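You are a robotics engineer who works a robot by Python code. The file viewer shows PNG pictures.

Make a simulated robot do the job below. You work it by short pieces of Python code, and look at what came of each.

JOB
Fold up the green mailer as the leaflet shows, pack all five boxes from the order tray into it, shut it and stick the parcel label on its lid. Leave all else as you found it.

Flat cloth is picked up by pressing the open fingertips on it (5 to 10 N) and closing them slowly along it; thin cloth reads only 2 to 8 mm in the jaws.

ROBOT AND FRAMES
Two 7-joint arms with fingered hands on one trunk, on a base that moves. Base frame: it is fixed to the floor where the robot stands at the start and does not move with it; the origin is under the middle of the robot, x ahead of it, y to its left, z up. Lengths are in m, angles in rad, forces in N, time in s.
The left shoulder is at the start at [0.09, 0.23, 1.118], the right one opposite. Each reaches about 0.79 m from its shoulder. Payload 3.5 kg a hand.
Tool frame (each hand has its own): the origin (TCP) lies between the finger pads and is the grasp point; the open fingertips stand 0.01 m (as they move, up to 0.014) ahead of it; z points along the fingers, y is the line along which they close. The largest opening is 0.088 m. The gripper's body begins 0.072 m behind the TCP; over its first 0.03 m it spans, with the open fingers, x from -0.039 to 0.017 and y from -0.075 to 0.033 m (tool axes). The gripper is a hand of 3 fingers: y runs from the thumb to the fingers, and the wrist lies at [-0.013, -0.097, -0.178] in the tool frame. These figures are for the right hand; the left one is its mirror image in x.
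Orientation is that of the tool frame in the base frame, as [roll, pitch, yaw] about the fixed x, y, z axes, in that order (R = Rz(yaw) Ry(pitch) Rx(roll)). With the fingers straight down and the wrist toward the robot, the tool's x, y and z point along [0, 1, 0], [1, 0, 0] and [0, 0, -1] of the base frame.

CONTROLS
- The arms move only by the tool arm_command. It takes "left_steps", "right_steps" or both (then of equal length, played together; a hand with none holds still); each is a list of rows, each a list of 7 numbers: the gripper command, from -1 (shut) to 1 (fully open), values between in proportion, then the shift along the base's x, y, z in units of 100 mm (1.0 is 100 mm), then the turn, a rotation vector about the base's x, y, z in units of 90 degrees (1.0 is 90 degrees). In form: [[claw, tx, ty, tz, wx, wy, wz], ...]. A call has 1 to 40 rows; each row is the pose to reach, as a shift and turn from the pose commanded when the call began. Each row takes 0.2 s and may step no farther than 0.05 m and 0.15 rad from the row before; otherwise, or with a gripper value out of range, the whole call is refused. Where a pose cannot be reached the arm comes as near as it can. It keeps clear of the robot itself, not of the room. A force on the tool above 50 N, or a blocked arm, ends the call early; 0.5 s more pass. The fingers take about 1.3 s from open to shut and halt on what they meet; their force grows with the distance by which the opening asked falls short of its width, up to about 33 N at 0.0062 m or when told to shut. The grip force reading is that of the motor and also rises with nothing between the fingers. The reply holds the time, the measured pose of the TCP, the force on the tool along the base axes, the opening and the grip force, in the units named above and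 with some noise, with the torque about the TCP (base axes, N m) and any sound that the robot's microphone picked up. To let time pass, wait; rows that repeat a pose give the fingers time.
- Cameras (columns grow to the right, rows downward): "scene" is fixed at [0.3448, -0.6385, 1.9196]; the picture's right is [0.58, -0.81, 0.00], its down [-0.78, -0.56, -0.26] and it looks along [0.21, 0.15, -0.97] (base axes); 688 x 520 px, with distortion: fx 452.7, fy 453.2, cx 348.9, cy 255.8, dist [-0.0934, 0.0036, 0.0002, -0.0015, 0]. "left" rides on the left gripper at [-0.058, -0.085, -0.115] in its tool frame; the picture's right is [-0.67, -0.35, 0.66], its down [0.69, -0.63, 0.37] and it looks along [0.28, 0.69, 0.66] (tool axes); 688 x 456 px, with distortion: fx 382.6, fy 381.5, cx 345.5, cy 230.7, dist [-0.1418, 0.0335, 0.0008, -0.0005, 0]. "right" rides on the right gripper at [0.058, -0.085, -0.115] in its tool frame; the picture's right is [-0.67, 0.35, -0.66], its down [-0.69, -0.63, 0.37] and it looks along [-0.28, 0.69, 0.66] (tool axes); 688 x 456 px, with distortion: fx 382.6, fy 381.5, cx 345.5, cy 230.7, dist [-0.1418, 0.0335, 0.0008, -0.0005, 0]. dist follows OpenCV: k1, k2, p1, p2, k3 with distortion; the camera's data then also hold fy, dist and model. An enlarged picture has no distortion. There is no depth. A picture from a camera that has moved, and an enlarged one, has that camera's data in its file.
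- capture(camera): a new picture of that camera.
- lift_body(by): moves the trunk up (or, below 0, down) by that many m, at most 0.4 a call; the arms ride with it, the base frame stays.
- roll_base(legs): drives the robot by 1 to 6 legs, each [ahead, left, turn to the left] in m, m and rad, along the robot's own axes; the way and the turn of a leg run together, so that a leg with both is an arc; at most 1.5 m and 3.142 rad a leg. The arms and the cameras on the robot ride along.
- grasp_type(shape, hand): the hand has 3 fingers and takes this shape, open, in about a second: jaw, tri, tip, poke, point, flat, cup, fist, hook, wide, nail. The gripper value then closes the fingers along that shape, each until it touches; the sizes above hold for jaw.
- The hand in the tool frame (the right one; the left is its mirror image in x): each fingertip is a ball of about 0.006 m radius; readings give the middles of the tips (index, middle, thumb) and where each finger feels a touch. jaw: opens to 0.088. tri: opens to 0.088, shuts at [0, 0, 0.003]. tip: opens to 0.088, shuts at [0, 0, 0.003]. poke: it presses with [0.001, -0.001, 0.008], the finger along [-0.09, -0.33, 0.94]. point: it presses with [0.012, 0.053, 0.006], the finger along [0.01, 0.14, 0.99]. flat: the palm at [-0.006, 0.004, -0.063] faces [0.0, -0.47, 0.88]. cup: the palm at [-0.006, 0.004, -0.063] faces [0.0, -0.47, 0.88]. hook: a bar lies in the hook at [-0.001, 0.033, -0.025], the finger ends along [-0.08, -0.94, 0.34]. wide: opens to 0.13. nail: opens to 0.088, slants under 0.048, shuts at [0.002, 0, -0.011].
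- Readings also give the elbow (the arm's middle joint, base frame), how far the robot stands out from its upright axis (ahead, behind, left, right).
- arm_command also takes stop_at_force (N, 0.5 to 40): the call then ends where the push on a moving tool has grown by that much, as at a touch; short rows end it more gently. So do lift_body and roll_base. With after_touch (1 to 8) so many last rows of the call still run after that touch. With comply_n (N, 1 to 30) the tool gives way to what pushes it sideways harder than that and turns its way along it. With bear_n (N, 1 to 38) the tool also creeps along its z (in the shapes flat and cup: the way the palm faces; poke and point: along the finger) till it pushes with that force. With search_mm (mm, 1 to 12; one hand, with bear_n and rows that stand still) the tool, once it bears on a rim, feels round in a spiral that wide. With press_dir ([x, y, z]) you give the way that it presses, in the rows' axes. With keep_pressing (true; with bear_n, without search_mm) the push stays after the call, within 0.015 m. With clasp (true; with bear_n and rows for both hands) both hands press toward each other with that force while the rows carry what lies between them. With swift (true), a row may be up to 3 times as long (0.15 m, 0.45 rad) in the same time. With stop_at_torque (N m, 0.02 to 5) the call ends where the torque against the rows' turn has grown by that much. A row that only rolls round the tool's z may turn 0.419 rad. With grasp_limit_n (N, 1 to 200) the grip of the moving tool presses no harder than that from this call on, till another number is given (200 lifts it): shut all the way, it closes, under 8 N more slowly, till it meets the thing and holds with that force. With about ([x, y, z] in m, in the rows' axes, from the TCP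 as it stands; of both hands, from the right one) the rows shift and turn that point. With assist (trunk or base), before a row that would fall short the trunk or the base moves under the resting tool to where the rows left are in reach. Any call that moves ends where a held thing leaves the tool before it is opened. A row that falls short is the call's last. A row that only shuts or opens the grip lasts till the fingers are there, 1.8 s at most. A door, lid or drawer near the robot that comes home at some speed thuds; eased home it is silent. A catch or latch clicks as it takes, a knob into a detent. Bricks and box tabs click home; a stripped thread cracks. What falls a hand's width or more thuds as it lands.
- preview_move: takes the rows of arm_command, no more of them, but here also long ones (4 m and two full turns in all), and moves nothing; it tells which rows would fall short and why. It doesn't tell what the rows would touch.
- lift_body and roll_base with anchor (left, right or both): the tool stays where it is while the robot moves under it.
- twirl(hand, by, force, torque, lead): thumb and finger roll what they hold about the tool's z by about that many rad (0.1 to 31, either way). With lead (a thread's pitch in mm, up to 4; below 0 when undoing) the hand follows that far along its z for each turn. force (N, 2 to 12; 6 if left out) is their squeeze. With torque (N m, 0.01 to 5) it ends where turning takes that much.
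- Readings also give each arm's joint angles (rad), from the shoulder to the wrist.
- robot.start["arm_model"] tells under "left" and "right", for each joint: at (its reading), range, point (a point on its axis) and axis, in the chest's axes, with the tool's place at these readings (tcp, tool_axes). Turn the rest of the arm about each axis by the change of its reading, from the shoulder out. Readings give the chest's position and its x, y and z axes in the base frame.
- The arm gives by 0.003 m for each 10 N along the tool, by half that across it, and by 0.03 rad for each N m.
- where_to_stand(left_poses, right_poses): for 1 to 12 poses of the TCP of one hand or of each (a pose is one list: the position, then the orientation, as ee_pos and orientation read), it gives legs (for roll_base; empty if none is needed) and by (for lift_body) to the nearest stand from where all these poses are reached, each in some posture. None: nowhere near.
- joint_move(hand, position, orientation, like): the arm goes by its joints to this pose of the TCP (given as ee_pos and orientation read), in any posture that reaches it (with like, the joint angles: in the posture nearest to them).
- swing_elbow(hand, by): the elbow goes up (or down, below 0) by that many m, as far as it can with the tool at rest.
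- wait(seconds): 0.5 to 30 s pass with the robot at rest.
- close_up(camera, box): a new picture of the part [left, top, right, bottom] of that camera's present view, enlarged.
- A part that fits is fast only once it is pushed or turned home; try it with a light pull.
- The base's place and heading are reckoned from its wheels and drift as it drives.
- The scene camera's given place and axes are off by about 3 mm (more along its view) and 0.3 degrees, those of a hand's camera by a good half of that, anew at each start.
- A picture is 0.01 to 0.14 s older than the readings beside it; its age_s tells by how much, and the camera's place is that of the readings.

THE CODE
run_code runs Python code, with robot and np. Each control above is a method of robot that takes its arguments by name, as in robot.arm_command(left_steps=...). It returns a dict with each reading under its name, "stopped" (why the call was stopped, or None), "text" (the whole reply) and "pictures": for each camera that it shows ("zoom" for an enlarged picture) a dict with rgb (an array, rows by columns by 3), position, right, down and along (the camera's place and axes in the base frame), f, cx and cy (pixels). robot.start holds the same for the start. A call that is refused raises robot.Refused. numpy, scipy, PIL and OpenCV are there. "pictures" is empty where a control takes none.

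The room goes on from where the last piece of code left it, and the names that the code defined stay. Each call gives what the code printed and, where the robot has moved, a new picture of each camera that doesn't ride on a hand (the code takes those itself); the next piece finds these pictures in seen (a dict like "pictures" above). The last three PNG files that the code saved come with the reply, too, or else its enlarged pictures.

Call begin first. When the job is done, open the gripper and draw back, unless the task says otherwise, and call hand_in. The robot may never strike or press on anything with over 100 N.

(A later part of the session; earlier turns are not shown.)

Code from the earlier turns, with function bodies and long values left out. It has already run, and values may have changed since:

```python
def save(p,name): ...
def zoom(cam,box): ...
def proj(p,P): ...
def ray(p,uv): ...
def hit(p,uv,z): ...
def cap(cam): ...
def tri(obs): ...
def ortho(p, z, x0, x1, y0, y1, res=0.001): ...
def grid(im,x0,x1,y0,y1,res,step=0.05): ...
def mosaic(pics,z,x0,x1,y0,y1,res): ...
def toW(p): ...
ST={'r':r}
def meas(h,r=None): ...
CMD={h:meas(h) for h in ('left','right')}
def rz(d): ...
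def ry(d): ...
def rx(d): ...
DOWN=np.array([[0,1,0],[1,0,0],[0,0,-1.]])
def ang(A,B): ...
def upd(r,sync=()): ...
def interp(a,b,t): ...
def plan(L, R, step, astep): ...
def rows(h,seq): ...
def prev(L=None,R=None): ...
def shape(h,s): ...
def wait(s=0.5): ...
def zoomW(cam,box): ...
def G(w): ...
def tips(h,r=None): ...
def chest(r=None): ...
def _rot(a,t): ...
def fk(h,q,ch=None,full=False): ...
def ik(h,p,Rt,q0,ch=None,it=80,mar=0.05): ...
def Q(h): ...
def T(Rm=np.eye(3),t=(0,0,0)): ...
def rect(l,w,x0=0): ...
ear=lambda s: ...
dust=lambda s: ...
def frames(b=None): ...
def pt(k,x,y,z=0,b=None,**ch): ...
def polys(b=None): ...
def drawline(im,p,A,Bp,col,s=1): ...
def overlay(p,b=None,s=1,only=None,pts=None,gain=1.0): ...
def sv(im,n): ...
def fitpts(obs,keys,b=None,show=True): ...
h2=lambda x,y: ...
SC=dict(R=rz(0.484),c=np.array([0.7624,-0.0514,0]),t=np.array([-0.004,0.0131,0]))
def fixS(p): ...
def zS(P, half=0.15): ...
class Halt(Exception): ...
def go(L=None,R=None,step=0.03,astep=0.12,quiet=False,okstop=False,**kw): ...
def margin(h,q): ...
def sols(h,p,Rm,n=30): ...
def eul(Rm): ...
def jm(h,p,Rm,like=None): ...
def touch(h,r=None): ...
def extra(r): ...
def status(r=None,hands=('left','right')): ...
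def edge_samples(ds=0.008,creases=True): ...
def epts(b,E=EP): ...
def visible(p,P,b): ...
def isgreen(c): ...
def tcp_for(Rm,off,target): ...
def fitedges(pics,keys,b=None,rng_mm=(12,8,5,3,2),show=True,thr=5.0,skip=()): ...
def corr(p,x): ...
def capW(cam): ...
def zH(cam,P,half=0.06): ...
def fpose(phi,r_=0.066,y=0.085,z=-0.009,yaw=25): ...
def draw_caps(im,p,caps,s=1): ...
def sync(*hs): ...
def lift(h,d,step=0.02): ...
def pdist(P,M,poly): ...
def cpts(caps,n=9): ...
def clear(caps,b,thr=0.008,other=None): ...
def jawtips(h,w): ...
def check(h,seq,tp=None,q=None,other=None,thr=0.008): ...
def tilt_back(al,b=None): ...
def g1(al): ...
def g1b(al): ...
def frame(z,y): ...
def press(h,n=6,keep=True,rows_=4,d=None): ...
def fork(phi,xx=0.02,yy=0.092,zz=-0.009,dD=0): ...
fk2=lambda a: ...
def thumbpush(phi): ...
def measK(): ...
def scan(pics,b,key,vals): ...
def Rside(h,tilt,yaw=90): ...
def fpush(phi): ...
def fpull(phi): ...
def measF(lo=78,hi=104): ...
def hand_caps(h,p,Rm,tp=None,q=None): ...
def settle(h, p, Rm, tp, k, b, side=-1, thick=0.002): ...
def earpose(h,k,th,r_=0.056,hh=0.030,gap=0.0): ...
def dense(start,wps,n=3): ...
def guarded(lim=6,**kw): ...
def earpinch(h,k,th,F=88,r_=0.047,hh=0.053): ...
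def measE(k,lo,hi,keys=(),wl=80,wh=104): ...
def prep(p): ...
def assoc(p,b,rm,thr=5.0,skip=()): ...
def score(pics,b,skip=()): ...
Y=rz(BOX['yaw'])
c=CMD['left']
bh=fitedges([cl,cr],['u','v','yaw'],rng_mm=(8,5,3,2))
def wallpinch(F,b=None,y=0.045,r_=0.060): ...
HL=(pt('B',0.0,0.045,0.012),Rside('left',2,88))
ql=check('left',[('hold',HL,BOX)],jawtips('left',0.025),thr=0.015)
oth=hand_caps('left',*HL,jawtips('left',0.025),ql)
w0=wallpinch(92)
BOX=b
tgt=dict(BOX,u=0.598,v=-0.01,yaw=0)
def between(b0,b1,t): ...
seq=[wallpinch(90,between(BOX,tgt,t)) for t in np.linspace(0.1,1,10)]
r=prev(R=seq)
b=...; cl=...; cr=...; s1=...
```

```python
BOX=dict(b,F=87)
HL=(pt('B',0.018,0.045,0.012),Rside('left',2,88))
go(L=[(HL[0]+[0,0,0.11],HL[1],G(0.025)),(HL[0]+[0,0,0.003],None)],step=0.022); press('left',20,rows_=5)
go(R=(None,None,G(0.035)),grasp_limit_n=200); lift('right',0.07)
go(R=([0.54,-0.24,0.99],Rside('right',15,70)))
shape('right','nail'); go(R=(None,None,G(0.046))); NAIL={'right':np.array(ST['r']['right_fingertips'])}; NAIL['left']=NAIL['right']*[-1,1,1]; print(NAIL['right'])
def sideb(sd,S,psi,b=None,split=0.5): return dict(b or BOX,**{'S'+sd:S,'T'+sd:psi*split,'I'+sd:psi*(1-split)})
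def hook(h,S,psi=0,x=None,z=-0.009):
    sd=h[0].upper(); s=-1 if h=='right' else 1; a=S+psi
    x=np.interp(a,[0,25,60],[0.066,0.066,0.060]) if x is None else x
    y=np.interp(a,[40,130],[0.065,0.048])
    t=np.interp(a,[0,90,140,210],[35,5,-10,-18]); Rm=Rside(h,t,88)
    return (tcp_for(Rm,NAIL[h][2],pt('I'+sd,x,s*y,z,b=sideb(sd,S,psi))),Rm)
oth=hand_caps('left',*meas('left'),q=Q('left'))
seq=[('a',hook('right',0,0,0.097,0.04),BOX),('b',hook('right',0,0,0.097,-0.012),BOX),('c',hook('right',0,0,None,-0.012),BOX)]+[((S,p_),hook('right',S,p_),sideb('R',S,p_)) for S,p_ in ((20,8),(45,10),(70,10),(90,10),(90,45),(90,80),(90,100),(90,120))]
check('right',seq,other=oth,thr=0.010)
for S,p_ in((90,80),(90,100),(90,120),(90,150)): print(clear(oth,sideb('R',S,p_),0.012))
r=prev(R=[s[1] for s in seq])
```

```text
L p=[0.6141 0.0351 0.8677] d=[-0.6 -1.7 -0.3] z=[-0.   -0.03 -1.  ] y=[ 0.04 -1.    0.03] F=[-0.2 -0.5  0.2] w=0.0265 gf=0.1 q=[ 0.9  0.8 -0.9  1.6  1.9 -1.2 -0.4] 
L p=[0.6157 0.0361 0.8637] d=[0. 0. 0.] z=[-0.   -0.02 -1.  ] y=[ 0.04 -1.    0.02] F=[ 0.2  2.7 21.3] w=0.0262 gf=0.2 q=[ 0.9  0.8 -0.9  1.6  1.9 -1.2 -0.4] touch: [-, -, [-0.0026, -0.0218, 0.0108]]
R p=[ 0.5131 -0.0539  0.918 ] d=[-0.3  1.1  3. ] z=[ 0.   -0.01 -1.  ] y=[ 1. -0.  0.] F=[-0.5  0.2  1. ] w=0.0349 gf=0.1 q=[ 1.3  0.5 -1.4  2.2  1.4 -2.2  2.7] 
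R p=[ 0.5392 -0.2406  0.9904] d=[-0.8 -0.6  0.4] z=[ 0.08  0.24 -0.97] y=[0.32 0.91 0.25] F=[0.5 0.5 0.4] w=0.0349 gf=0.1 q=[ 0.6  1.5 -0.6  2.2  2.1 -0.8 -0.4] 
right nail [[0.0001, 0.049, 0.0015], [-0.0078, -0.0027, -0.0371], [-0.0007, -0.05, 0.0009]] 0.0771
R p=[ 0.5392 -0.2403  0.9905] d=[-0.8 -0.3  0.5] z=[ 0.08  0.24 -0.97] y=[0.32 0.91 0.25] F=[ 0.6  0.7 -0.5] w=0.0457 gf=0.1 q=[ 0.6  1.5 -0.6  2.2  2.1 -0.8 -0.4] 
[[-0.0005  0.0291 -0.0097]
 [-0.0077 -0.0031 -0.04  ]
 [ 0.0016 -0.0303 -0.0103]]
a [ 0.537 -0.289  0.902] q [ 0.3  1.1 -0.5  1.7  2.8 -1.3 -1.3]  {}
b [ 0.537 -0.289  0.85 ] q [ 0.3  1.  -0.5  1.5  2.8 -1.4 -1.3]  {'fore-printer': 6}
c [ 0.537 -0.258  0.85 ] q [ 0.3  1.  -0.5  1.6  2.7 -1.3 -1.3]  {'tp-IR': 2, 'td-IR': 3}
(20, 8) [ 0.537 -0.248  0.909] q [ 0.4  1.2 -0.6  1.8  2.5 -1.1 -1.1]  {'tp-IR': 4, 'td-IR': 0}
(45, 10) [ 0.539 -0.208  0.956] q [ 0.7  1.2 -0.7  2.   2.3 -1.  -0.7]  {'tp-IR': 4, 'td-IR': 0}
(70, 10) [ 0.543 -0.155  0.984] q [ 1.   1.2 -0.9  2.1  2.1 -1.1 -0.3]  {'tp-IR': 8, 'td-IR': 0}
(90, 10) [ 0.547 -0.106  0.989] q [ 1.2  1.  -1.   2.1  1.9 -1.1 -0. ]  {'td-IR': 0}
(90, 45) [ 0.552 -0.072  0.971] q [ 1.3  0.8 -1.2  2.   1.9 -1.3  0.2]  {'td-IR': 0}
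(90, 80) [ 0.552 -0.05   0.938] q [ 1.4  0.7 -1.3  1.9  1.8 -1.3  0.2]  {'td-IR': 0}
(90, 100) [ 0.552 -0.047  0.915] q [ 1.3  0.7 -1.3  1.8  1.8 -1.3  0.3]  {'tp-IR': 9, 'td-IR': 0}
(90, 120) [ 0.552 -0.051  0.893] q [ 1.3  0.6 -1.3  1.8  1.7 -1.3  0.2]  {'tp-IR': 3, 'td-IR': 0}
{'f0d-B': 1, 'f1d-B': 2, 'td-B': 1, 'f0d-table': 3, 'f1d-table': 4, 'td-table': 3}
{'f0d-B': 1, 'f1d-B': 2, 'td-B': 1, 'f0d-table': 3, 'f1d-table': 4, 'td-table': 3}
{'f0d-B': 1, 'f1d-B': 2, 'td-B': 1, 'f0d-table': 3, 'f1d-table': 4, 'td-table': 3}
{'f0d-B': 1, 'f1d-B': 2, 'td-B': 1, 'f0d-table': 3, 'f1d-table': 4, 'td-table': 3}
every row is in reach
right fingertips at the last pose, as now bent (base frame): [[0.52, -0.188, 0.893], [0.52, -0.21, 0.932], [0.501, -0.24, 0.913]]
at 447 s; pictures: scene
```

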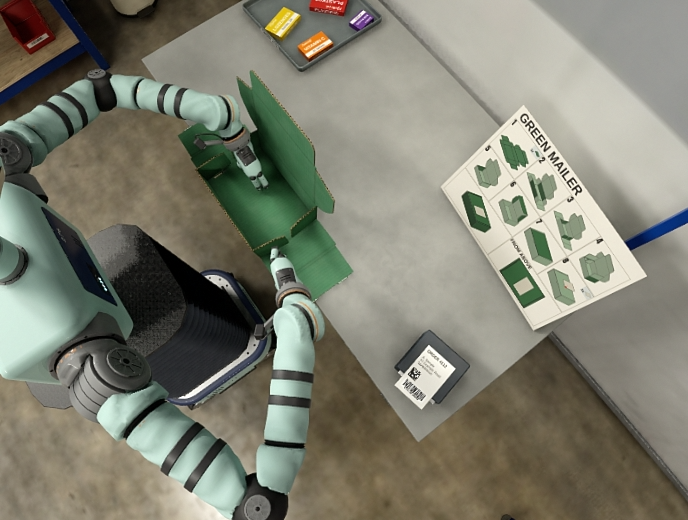

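```python
def measS(h,S,psi,b=None,keys=()):
    sd=h[0].upper(); y=-0.13 if sd=='R' else 0.13
    s1=zS(pt('B',0,y*0.7,0.06),0.25); cr=capW('right'); cl=capW('left'); P=[s1,cr,cl]
    b=sideb(sd,S,psi,b); b=scan(P,b,'S'+sd,np.arange(S-16,min(S+17,97),2.0)); b=scan(P,b,'I'+sd,np.arange(psi/2-24,psi/2+25,3.0))
    b=fitedges(P,['u','v','yaw','S'+sd,'T'+sd,'I'+sd,'F','K',*keys],b,rng_mm=(5,3,2))
    sv(overlay(s1,b),'a.png'); sv(overlay(cr,b),'b.png'); sv(overlay(cl,b),'c.png'); return b
go(R=hook('right',0,0,0.099,0.04),step=0.025); sync('right')
go(R=hook('right',0,0,0.099,-0.012),step=0.012)
guarded(4,R=hook('right',0,0,0.067,-0.012),step=0.008)
guarded(6,R=[hook('right',S,min(S*0.4,10)) for S in range(2,46,4)],step=0.011); wait(0.5)
b=measS('right',42,10)
```

```text
R p=[ 0.5368 -0.2927  0.9025] d=[-0.1 -1.6  0.6] z=[ 0.02  0.57 -0.82] y=[0.02 0.82 0.57] F=[0.3 0.6 0. ] w=0.0457 gf=0.0 q=[ 0.3  1.1 -0.4  1.7  2.7 -1.4 -1.2] 
R p=[ 0.5363 -0.2922  0.8491] d=[-0.6 -1.  -0.8] z=[ 0.02  0.57 -0.82] y=[0.02 0.82 0.57] F=[-0.3 -0.5 -0.3] w=0.0457 gf=0.0 q=[ 0.2  0.9 -0.3  1.5  2.7 -1.5 -1.2] 
R p=[ 0.5358 -0.2598  0.8501] d=[-1.  -0.6  0.2] z=[ 0.02  0.57 -0.82] y=[0.02 0.82 0.57] F=[0.  0.3 0.4] w=0.0457 gf=0.2 q=[ 0.2  0.9 -0.4  1.6  2.6 -1.4 -1.2] 
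R p=[ 0.5378 -0.2149  0.951 ] d=[-0.9 -1.1 -1. ] z=[ 0.01  0.31 -0.95] y=[0.03 0.95 0.31] F=[ 0.7 -1.  -0.6] w=0.0455 gf=0.2 q=[ 0.5  1.1 -0.5  2.   2.3 -1.2 -0.6] touch: [-, -, [0.0002, -0.024, -0.0123]]
{'u': 0.5956, 'v': -0.0099, 'yaw': 1.0, 'SR': 37.8, 'TR': 12.5, 'IR': 6.5, 'F': 84.8, 'K': 85.0} n 540 med mm 0.87
at 457 s; pictures: scene, a.png, b.png, c.png
```

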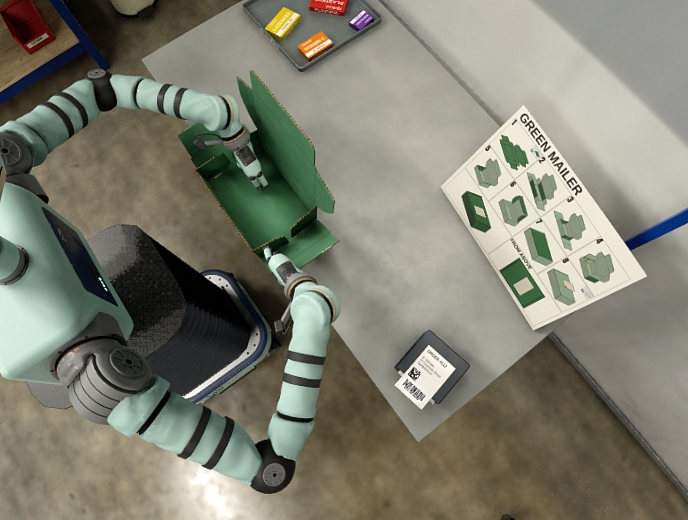

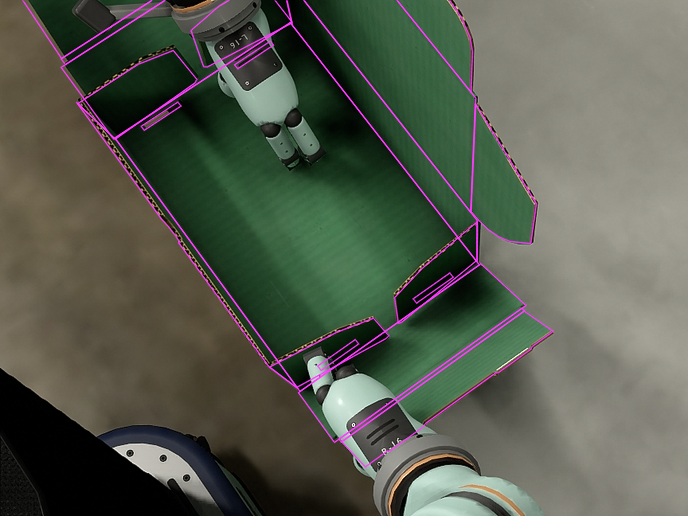

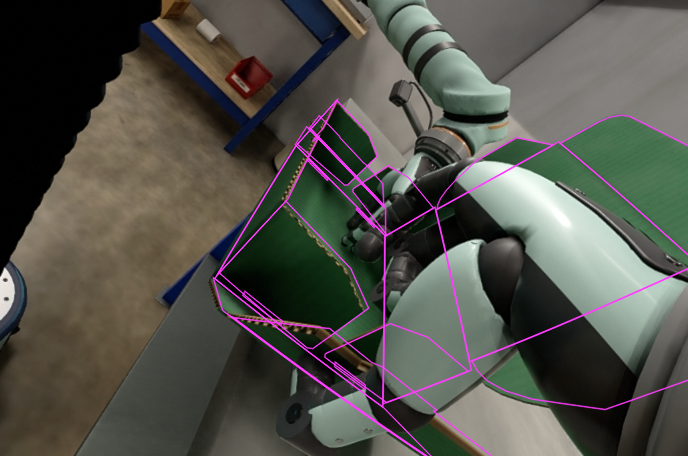

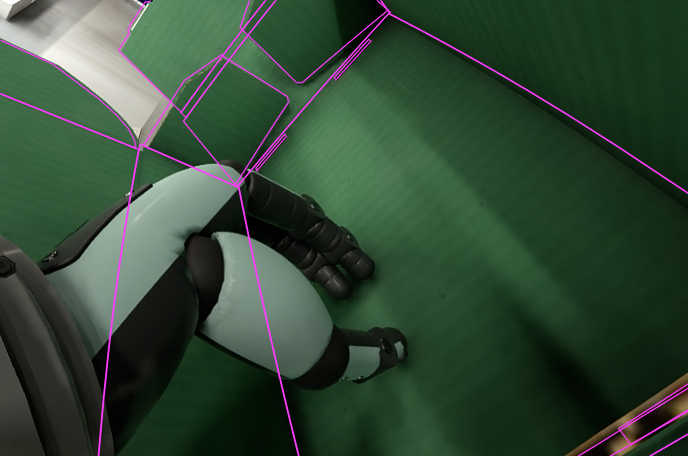

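```python
BOX=dict(BOX,u=b['u'],v=b['v'],yaw=b['yaw'],F=b['F'],K=b['K'])
guarded(6,R=[hook('right',S,20) for S in range(42,87,4)],step=0.011); wait(0.5)
b=measS('right',85,22,keys=('FR','KR'))
guarded(7,R=[hook('right',88,p_) for p_ in range(24,61,6)],step=0.011); wait(0.5)
b=measS('right',88,58,b,keys=('FR','KR'))
```

```text
R p=[ 0.5485 -0.1072  0.9861] d=[ 1.  -0.1 -0.9] z=[-0.    0.01 -1.  ] y=[0.02 1.   0.01] F=[-0.9 -1.1  0.6] w=0.0448 gf=0.1 q=[ 1.1  0.9 -0.9  2.1  1.9 -1.4  0.1] touch: [-, -, [0.0005, -0.0228, -0.0098]]
{'u': 0.5962, 'v': -0.0108, 'yaw': 0.5, 'SR': 85.9, 'TR': 21.7, 'IR': -0.7, 'F': 83.5, 'K': 84.9, 'FR': 83.9, 'KR': 84.2} n 408 med mm 0.66
R p=[ 0.5491 -0.0669  0.9606] d=[-2.1 -0.7  0.5] z=[-0.01 -0.19 -0.98] y=[ 0.02  0.98 -0.19] F=[ 0.6 -2.2  1.8] w=0.0452 gf=0.0 q=[ 1.2  0.7 -1.1  1.9  1.9 -1.5  0.3] touch: [-, -, [-0.0027, -0.0257, -0.0033]]
{'u': 0.5951, 'v': -0.011, 'yaw': 1.1, 'SR': 90.3, 'TR': 91.9, 'IR': -38.1, 'F': 82.8, 'K': 84.9, 'FR': 98.5, 'KR': 84.2} n 340 med mm 0.55
at 466 s; pictures: scene, a.png, b.png, c.png
```

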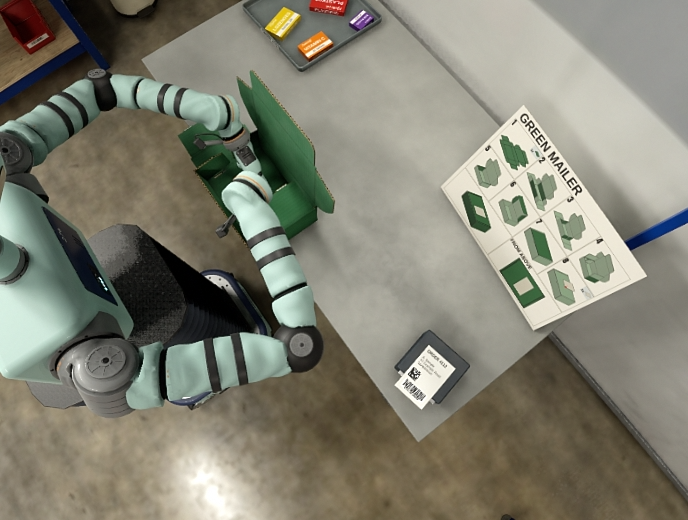

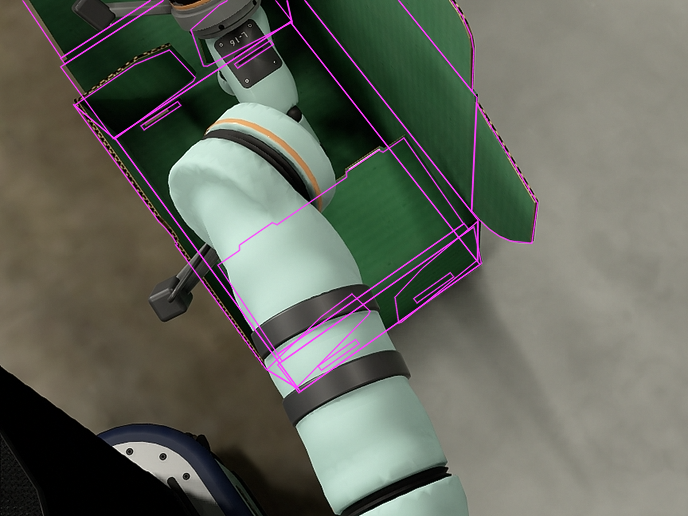

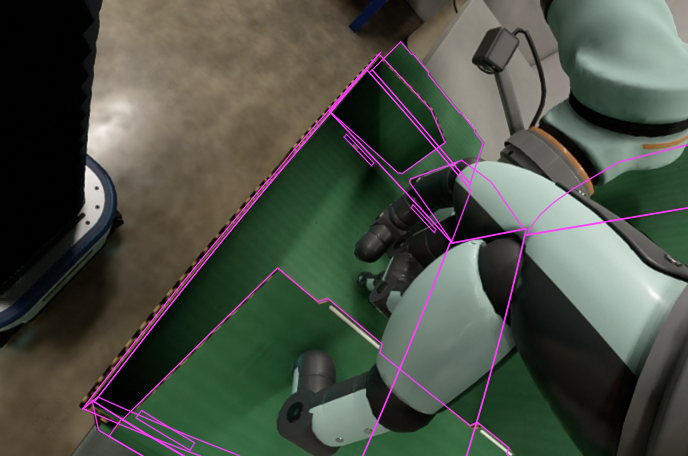

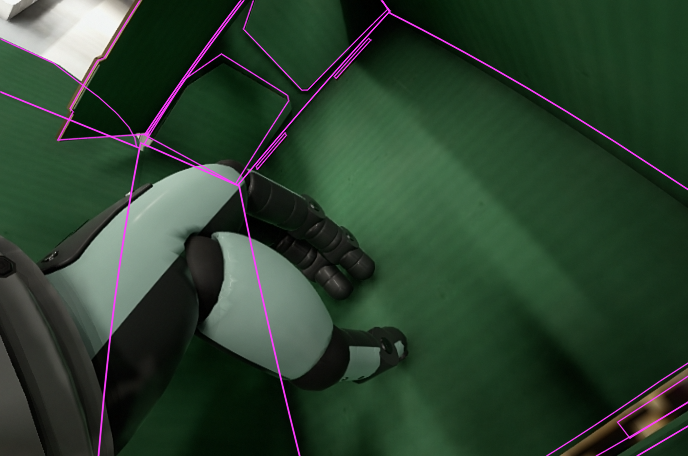

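```python
def measS(h,S,psi,b=None,keys=(),split=0.6):
    sd=h[0].upper(); y=-0.13 if sd=='R' else 0.13
    s1=zS(pt('B',0,y*0.7,0.06),0.25); cr=capW('right'); cl=capW('left'); P=[s1,cr,cl]
    b=sideb(sd,S,psi,b,split); b=scan(P,b,'S'+sd,np.arange(S-16,min(S+17,95),2.0)); i0=b['I'+sd]; b=scan(P,b,'I'+sd,np.arange(i0-24,i0+25,3.0))
    b=fitedges(P,['u','v','yaw','S'+sd,'I'+sd,'F','K',*keys],b,rng_mm=(5,3,2)); print('psi',round(b['T'+sd]+b['I'+sd],1))
    sv(overlay(s1,b),'a.png'); sv(overlay(cr,b),'b.png'); sv(overlay(cl,b),'c.png'); return b
BOX=dict(BOX,u=b['u'],v=b['v'],yaw=b['yaw'],F=84,K=b['K'],FR=90,KR=90)
guarded(7,R=[hook('right',89,p_) for p_ in range(64,95,6)],step=0.011); wait(0.5)
b=measS('right',88,90)
guarded(7,R=[hook('right',89,p_) for p_ in range(100,119,6)],step=0.011); wait(0.5)
b=measS('right',86,116)
```

```text
R p=[ 0.549  -0.0518  0.924 ] d=[-1.3 -0.5  0.6] z=[-0.01 -0.26 -0.97] y=[ 0.02  0.97 -0.26] F=[-0.4 -1.4  1.7] w=0.0445 gf=0.0 q=[ 1.2  0.6 -1.1  1.9  1.8 -1.5  0.3] touch: [-, -, [-0.0028, -0.0263, -0.0042]]
{'u': 0.5972, 'v': -0.0108, 'yaw': 0.7, 'SR': 91.0, 'IR': 38.4, 'F': 84.3, 'K': 85.4} n 319 med mm 0.38
psi 92.4
R p=[ 0.5491 -0.054   0.8965] d=[-1.3  0.2  0.4] z=[-0.01 -0.3  -0.95] y=[ 0.02  0.95 -0.3 ] F=[-0.3  0.5  2.7] w=0.0458 gf=0.1 q=[ 1.2  0.6 -1.2  1.8  1.7 -1.5  0.3] touch: [-, -, [-0.0017, -0.0262, -0.0044]]
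{'u': 0.5976, 'v': -0.0109, 'yaw': 0.7, 'SR': 91.1, 'IR': 45.8, 'F': 82.4, 'K': 86.5} n 359 med mm 0.35
psi 115.4
at 471 s; pictures: scene, a.png, b.png, c.png
```

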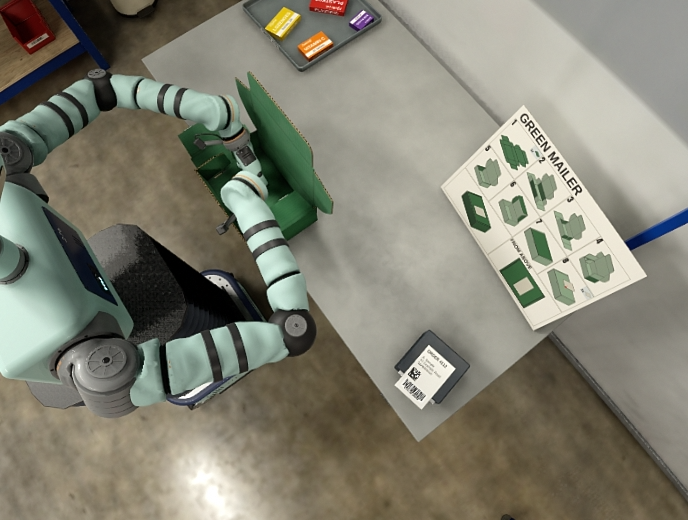

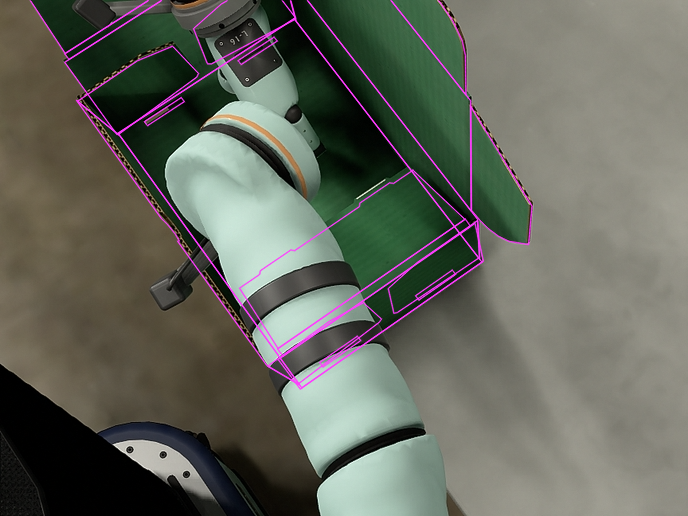

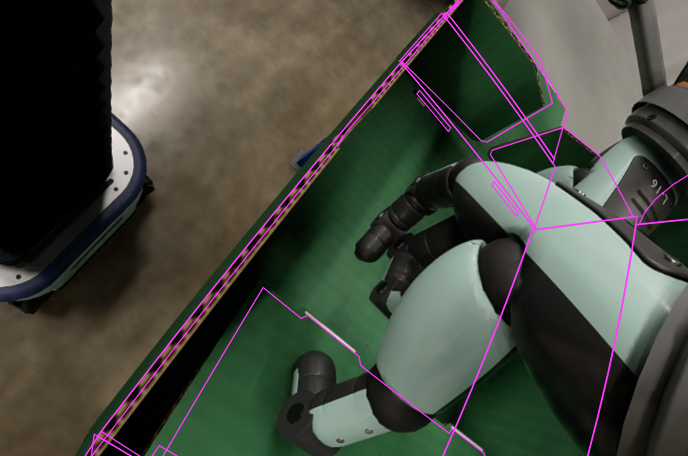

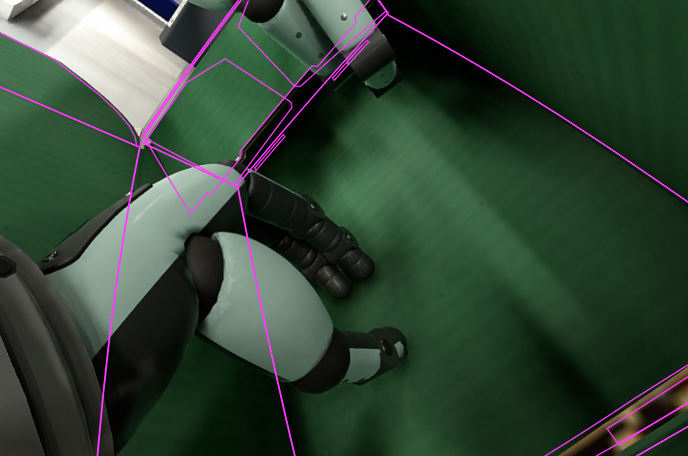

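```python
guarded(7,R=[hook('right',89,p_) for p_ in (122,126)],step=0.008); wait(1.0); status(hands=('right',))
go(R=[hook('right',89,p_) for p_ in range(120,69,-10)],step=0.015); status(hands=('right',))
go(R=[hook('right',S,p_) for S,p_ in ((84,64),(78,58),(72,52),(66,46),(60,40))],step=0.015); wait(0.5); status(hands=('right',))
s1=zS(pt('B',0,-0.1,0.06),0.25); save(s1,'a.png'); save(capW('right'),'b.png'); save(capW('left'),'c.png')
```

```text
R p=[ 0.5488 -0.0588  0.8883] d=[-1.7 -1.5  0.6] z=[-0.   -0.31 -0.95] y=[ 0.02  0.95 -0.31] F=[0.9 0.5 2.3] w=0.0457 gf=0.0 q=[ 1.2  0.6 -1.2  1.8  1.7 -1.5  0.3] touch: [-, -, [-0.0031, -0.0316, -0.0055]]
R p=[ 0.5487 -0.059   0.8882] d=[-1.8 -1.6  0.5] z=[-0.   -0.31 -0.95] y=[ 0.02  0.95 -0.31] F=[1.6 0.2 1.3] w=0.0456 gf=0.0 q=[ 1.2  0.6 -1.2  1.8  1.7 -1.5  0.3] touch: [-, -, [-0.0027, -0.0324, -0.0045]]
R p=[ 0.5497 -0.0597  0.9504] d=[-0.9 -0.6  0.8] z=[-0.01 -0.21 -0.98] y=[ 0.02  0.98 -0.21] F=[ 0.2 -0.7 -0.5] w=0.0457 gf=0.1 q=[ 1.2  0.7 -1.1  1.9  1.8 -1.5  0.3] touch: [-, -, [-0.0034, -0.0262, -0.0046]]
R p=[ 0.5497 -0.0597  0.9504] d=[-0.9 -0.6  0.8] z=[-0.01 -0.21 -0.98] y=[ 0.02  0.98 -0.21] F=[ 0.2 -0.7 -0.5] w=0.0457 gf=0.1 q=[ 1.2  0.7 -1.1  1.9  1.8 -1.5  0.3] touch: [-, -, [-0.0034, -0.0262, -0.0046]]
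R p=[ 0.5458 -0.1519  0.9771] d=[-0.9 -2.4 -1.1] z=[ 0.    0.03 -1.  ] y=[0.02 1.   0.03] F=[ 0.3 -1.  -0.2] w=0.0457 gf=0.0 q=[ 0.9  1.  -0.8  2.1  2.  -1.3 -0.1] 
R p=[ 0.5458 -0.1519  0.977 ] d=[-0.9 -2.4 -1.2] z=[ 0.    0.03 -1.  ] y=[0.02 1.   0.03] F=[0.2 0.1 1.2] w=0.0457 gf=0.1 q=[ 0.9  1.  -0.8  2.1  2.  -1.3 -0.1]
at 478 s; pictures: scene, a.png, b.png, c.png
```

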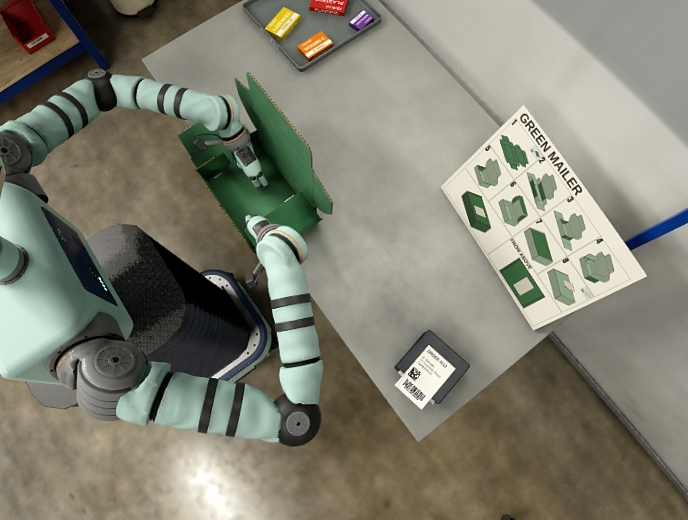

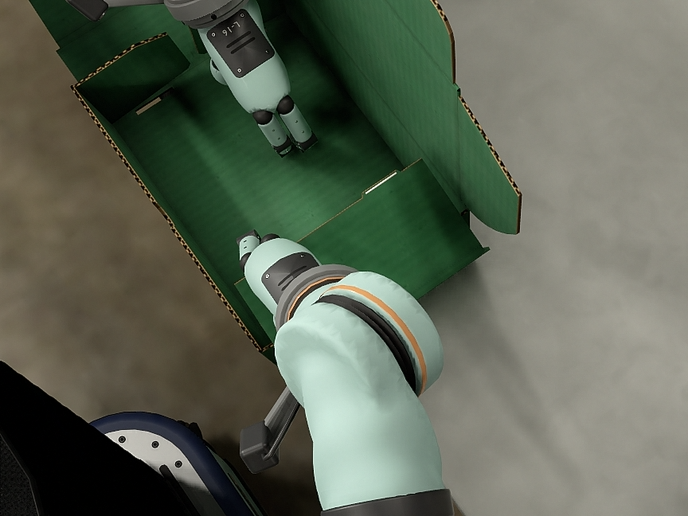

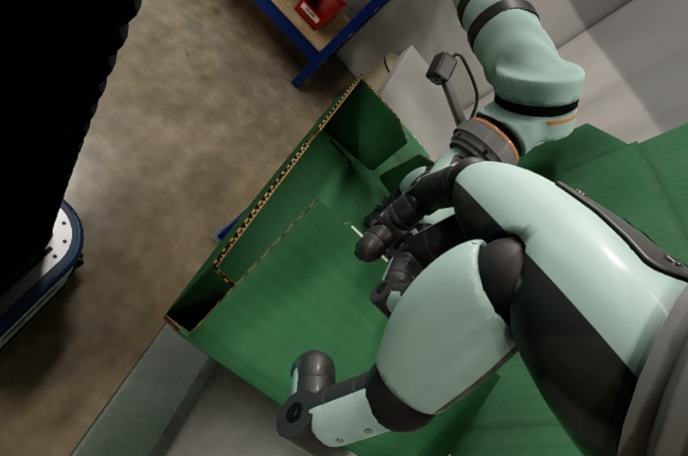

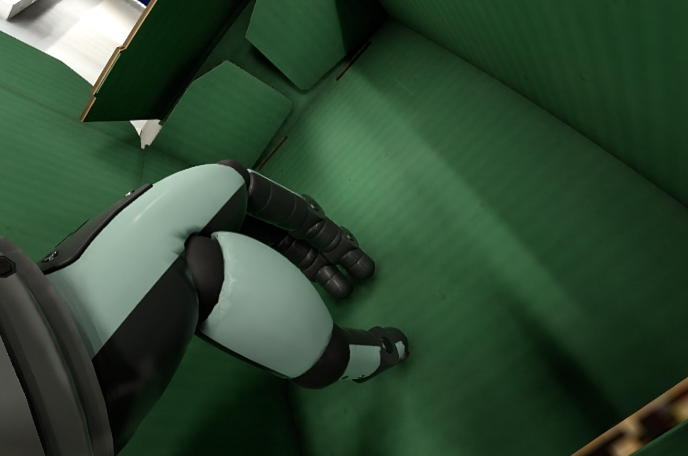

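```python
p=CMD['right'][0]
go(R=[(p+[0,-0.02,0.03],None),([0.56,-0.27,1.02],Rside('right',30,85))],step=0.025)
shape('right','jaw'); sync('right')
s1=zS(pt('B',0,-0.1,0.06),0.25); cr=capW('right'); cl=capW('left'); P=[s1,cr,cl]
best=max(((score(P,sideb('R',S,ps,BOX,0.6)),S,ps) for S in range(60,90,4) for ps in range(55,95,5)))
print(best); b=measS('right',best[1],best[2],keys=('FR','KR','FL'))
```

```text
R p=[ 0.5594 -0.2714  1.0192] d=[-0.6 -1.4 -0.8] z=[ 0.04  0.5  -0.87] y=[0.07 0.86 0.5 ] F=[0.  0.9 0.1] w=0.0457 gf=0.1 q=[ 0.4  1.2 -0.3  1.9  2.7 -1.3 -0.8] 
right jaw [[0.0056, 0.0486, 0.0022], [-0.0087, 0.044, 0.0035], [0.0008, -0.0495, 0.0022]] 0.0777
(np.float64(226.7286276587871), 68, 80)
{'u': 0.5966, 'v': -0.0107, 'yaw': 0.6, 'SR': 68.3, 'IR': 32.2, 'F': 86.1, 'K': 86.8, 'FR': 90.8, 'KR': 91.6, 'FL': 88.2} n 433 med mm 0.7
psi 80.2
at 482 s; pictures: scene, a.png, b.png, c.png
```

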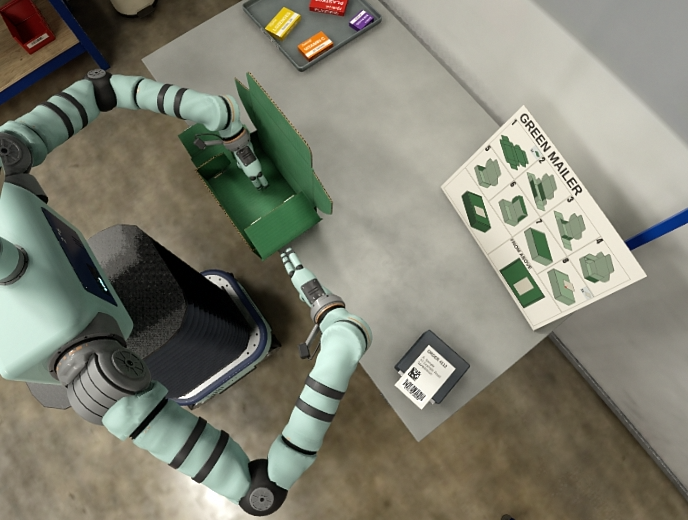

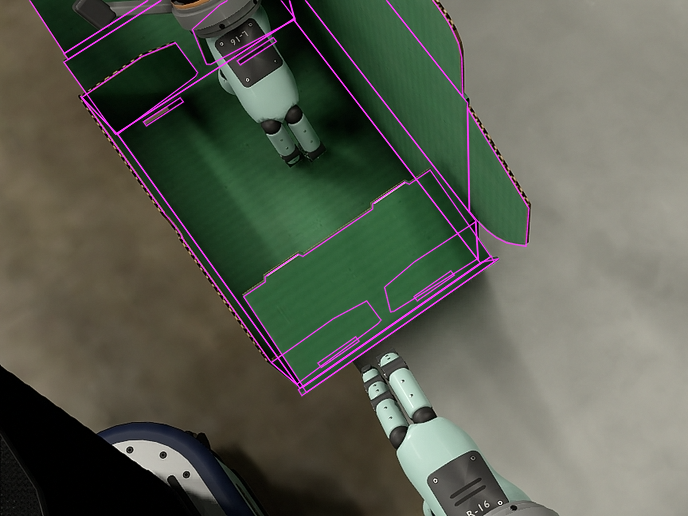

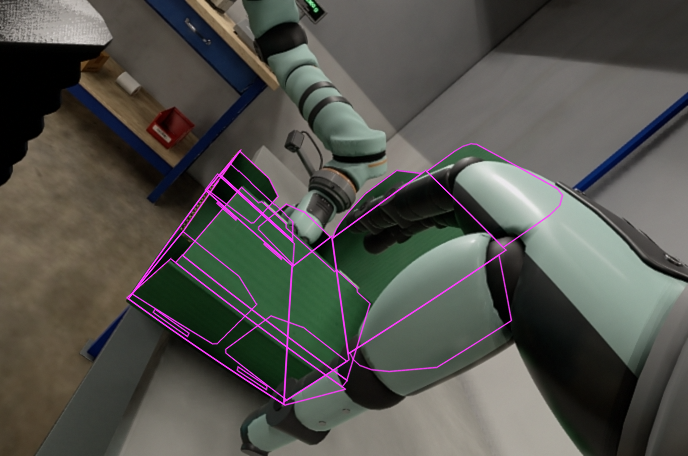

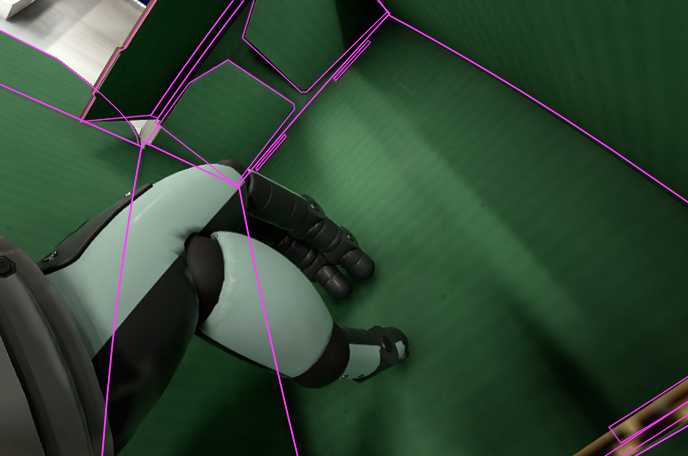

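```python
BOX=b
def roll(h,S,psi,x=-0.006,gap=0.0):
    sd=h[0].upper(); s=1 if h=='right' else -1; b=sideb(sd,S,psi,None,0.5+0.1*np.clip((180-psi)/80,0,1))
    dt=np.interp(psi,[80,110,140,160,180],[0.020,0.029,0.040,0.045,0.048]); rf=np.interp(psi,[80,140,180],[0.052,0.050,0.048])
    Tt=pt('S'+sd,0.0779-dt,s*x,-0.0075-gap,b=b); Ff=pt('I'+sd,rf,s*x,-0.0075-gap,b=b)
    y=Ff-Tt; w=np.linalg.norm(y)-0.012; y/=np.linalg.norm(y); ux=rz(b['yaw'])@np.array([1.,0,0]); z=np.cross(-s*ux,y)
    Rm=frame(z,y); return ((Tt+Ff)/2-Rm[:,2]*0.003,Rm,G(w)),b
oth=hand_caps('left',*meas('left'),q=Q('left')); q=Q('right')
for S,ps,gp in [(68,80,0.008),(68,80,0),(80,80,0),(90,80,0),(90,110,0),(90,140,0),(90,160,0),(90,180,0)]:
    (p,Rm,g),bb=roll('right',S,ps,gap=gp); w=(g+1)/2*0.088; print(round(w,4),np.round(Rm[:,2],2),end=' '); q=check('right',[((S,ps),(p,Rm),bb)],jawtips('right',w),q=q,other=oth,thr=0.006)
a0=roll('right',68,80,gap=0.008)[0]
r=prev(R=[(a0[0]-a0[1][:,2]*0.04,a0[1],a0[2]),a0]+[roll('right',90,ps)[0] for ps in (80,130,180)])
```

```text
0.0722 [-0.01  0.84 -0.54] (68, 80) [ 0.592 -0.156  0.938] q [ 0.5  0.7 -0.4  1.5  2.8 -1.4 -1.2]  {}
0.0623 [-0.01  0.82 -0.57] (68, 80) [ 0.592 -0.15   0.936] q [ 0.5  0.7 -0.4  1.5  2.8 -1.4 -1.2]  {'td-SR': -1, 'f0d-IR': -1, 'f1d-IR': -1}
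0.0623 [-0.01  0.68 -0.73] (80, 80) [ 0.592 -0.133  0.936] q [ 0.5  0.8 -0.5  1.6  2.5 -1.2 -1. ]  {'td-SR': -1, 'f0d-IR': -1, 'f1d-IR': -1}
0.0623 [-0.01  0.55 -0.84] (90, 80) [ 0.592 -0.119  0.934] q [ 0.7  0.8 -0.6  1.7  2.3 -1.1 -0.9]  {'td-FR': 4, 'td-SR': -1, 'f0d-IR': -1, 'f1d-IR': -1}
0.0553 [-0.    0.32 -0.95] (90, 110) [ 0.592 -0.117  0.915] q [ 0.8  0.9 -0.8  1.7  2.1 -1.1 -0.7]  {'td-FR': 3, 'td-SR': -1, 'f0d-IR': -1, 'f1d-IR': -1}
0.0402 [-0.    0.15 -0.99] (90, 140) [ 0.592 -0.123  0.898] q [ 0.9  0.9 -0.9  1.8  2.  -1.1 -0.5]  {'td-FR': 3, 'td-SR': -1, 'f0d-IR': -2, 'f1d-IR': -1}
0.0257 [-0.    0.06 -1.  ] (90, 160) [ 0.592 -0.129  0.89 ] q [ 0.9  0.9 -1.   1.8  1.9 -1.1 -0.4]  {'td-FR': 3, 'td-SR': -1, 'f0d-IR': -2, 'f1d-IR': -1}
0.0094 [ 0.  0. -1.] (90, 180) [ 0.592 -0.137  0.886] q [ 1.   0.9 -1.   1.8  1.9 -1.2 -0.4]  {'f0d-FR': 2, 'td-FR': 3, 'f1d-KR': 2, 'tp-SR': 3, 'td-SR': -1, 'f0d-IR': -2, 'f1d-IR': -1}
every row is in reach
right fingertips at the last pose, as now bent (base frame): [[0.532, -0.261, 0.884], [0.546, -0.265, 0.882], [0.508, -0.358, 0.885]]
at 482 s; pictures: scene
```

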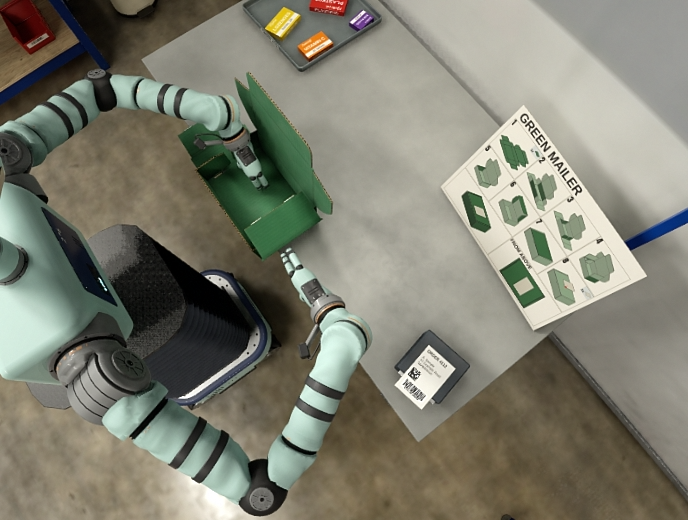

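```python
go(R=[(a0[0]-a0[1][:,2]*0.04,a0[1],a0[2]),a0],step=0.018); sync('right'); status(hands=('right',))
guarded(7,R=[roll('right',S,80,gap=gp)[0] for S,gp in ((70,0.004),(74,0.002),(78,0.001),(82,0),(86,0),(90,0))],step=0.008)
guarded(8,R=[roll('right',90,ps)[0] for ps in range(86,141,6)],step=0.008); wait(0.5); status(hands=('right',))
b=measS('right',88,138,split=0.55)
```

```text
R p=[ 0.5941 -0.1565  0.9386] d=[ 2.1 -0.2  0.7] z=[-0.01  0.84 -0.54] y=[-0.01  0.54  0.84] F=[-0.4 -0.2 -0.2] w=0.0732 gf=0.2 q=[ 0.4  0.5 -0.2  1.5  2.6 -1.6 -1. ] 
R p=[ 0.5944 -0.1566  0.9385] d=[0. 0. 0.] z=[-0.01  0.84 -0.54] y=[-0.01  0.54  0.84] F=[-0.3 -0.4 -0.1] w=0.0732 gf=0.0 q=[ 0.4  0.5 -0.2  1.5  2.6 -1.6 -1. ] 
R p=[ 0.5895 -0.1193  0.9328] d=[-2.2 -0.8 -1. ] z=[-0.    0.54 -0.84] y=[-0.01  0.84  0.54] F=[ 0.2 -2.   0.4] w=0.0611 gf=4.8 q=[ 0.5  0.6 -0.4  1.7  2.2 -1.4 -0.7] touch: [-, [-0.0088, 0.0348, 0.0095], [0.0003, -0.0325, 0.0063]]
R p=[ 0.5903 -0.1224  0.8994] d=[-1.4  0.2  1.6] z=[-0.    0.15 -0.99] y=[-0.    0.99  0.15] F=[ 0.3 -1.9  3. ] w=0.0397 gf=6.5 q=[ 0.7  0.7 -0.6  1.8  1.9 -1.4 -0.4] touch: [[0.0046, 0.0205, 0.006], [-0.0091, 0.0219, 0.0058], [-0.0004, -0.0216, 0.0031]]
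R p=[ 0.5903 -0.1228  0.899 ] d=[-1.4 -0.3  1.2] z=[-0.01  0.15 -0.99] y=[-0.    0.99  0.15] F=[-0.4 -0.8  3.1] w=0.0378 gf=1.6 q=[ 0.7  0.7 -0.6  1.8  1.9 -1.4 -0.4] touch: [[0.0052, 0.0212, 0.0044], [-0.0086, 0.0218, 0.0059], [0.0002, -0.0206, 0.0025]]
{'u': 0.5966, 'v': -0.0108, 'yaw': 0.6, 'SR': 90.9, 'IR': 60.8, 'F': 86.7, 'K': 86.8} n 410 med mm 0.53
psi 136.7
at 491 s; pictures: scene, a.png, b.png, c.png
```

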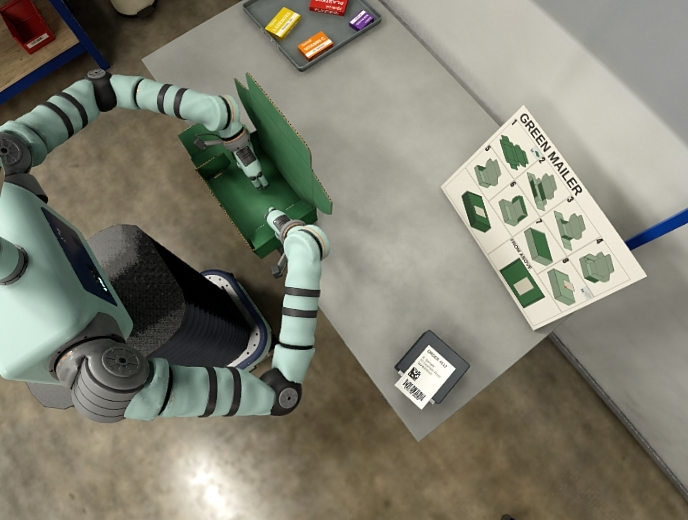

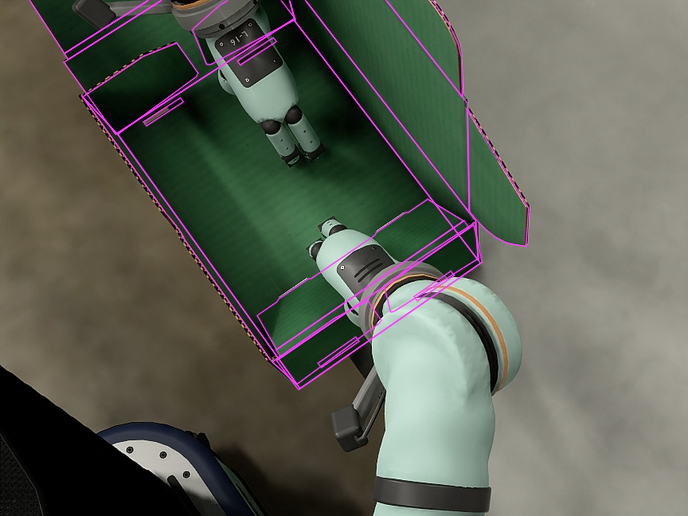

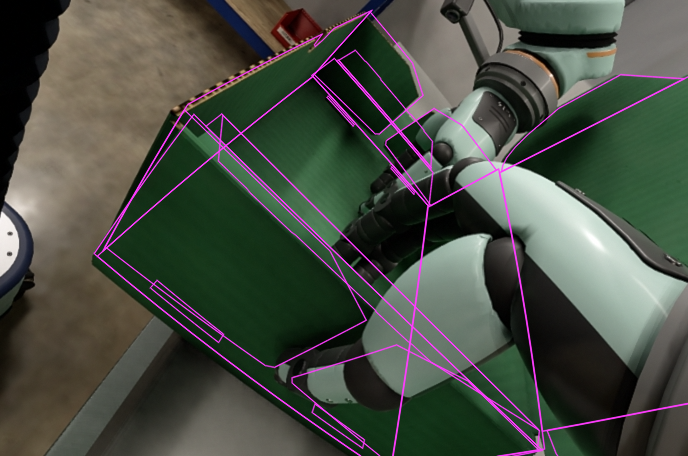

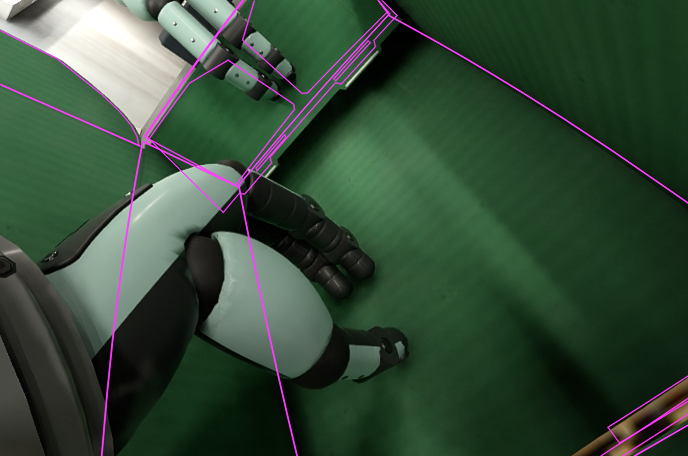

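```python
for lo,hi in ((146,161),(165,172),(175,181)):
    guarded(9,R=[roll('right',90,ps)[0] for ps in range(lo,hi,5)],step=0.006); r=wait(0.6); status(hands=('right',))
    z=zH('left',pt('B',-0.02,-0.115,0.01),0.06); sv((z['rgb']*1.7).clip(0,255).astype(np.uint8),'%s.png'%'abc'[(lo>150)+(lo>170)])
```

```text
R p=[ 0.5885 -0.1308  0.8917] d=[-3.2 -3.   0.3] z=[-0.    0.07 -1.  ] y=[-0.    1.    0.07] F=[-1.1 -8.5  6.3] w=0.0232 gf=9.2 q=[ 0.7  0.7 -0.7  1.8  1.9 -1.5 -0.3] touch: [[0.0034, 0.008, 0.0032], [-0.0101, 0.0105, 0.002], [0.0003, -0.0122, 0.0003]]
R p=[ 0.5889 -0.1276  0.8926] d=[-2.9  0.2  1.2] z=[-0.01  0.07 -1.  ] y=[-0.    1.    0.07] F=[-0.4 -2.4  4.7] w=0.0239 gf=1.6 q=[ 0.7  0.7 -0.7  1.8  1.9 -1.5 -0.3] touch: [[0.0054, 0.0129, 0.0049], [-0.0098, 0.0125, 0.0052], [0.0006, -0.0147, 0.0028]]
R p=[ 0.5896 -0.1334  0.8902] d=[-2.3 -0.2  2.6] z=[ 0.    0.01 -1.  ] y=[-0.01  1.    0.01] F=[-1.6 -1.9  4.6] w=0.0183 gf=18.0 q=[ 0.8  0.7 -0.7  1.8  1.8 -1.5 -0.3] touch: [[0.0029, 0.0101, 0.0023], [-0.0088, 0.0107, 0.004], [-0.0004, -0.0112, 0.0016]]
R p=[ 0.5894 -0.133   0.8893] d=[-2.4  0.1  1.7] z=[ 0.    0.01 -1.  ] y=[-0.01  1.    0.01] F=[ 0.4 -1.2  4.6] w=0.0204 gf=9.3 q=[ 0.8  0.7 -0.7  1.8  1.8 -1.5 -0.3] touch: [[0.0052, 0.0098, 0.0045], [-0.0087, 0.0098, 0.0042], [0.0002, -0.0111, 0.0029]]
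R p=[ 0.5891 -0.1363  0.8888] d=[-2.7  0.9  2.9] z=[-0. -0. -1.] y=[-0.01  1.   -0.  ] F=[ 0.2 -1.4  5.4] w=0.016 gf=32.9 q=[ 0.8  0.7 -0.7  1.8  1.8 -1.5 -0.3] touch: [[0.0029, 0.0078, 0.0022], [-0.0085, 0.0072, 0.0019], [0.0003, -0.0081, 0.0009]]
  >> heard: click, click
R p=[ 0.5899 -0.1377  0.8879] d=[-2.  -0.4  2. ] z=[-0. -0. -1.] y=[-0.01  1.   -0.  ] F=[-0.4 -3.2  5.9] w=0.0096 gf=13.5 q=[ 0.8  0.7 -0.7  1.8  1.8 -1.5 -0.3] touch: [[0.004, 0.0054, 0.0017], [-0.0086, 0.0056, 0.0018], [-0.0005, -0.0043, 0.0013]]
at 496 s; pictures: scene, a.png, b.png, c.png
```

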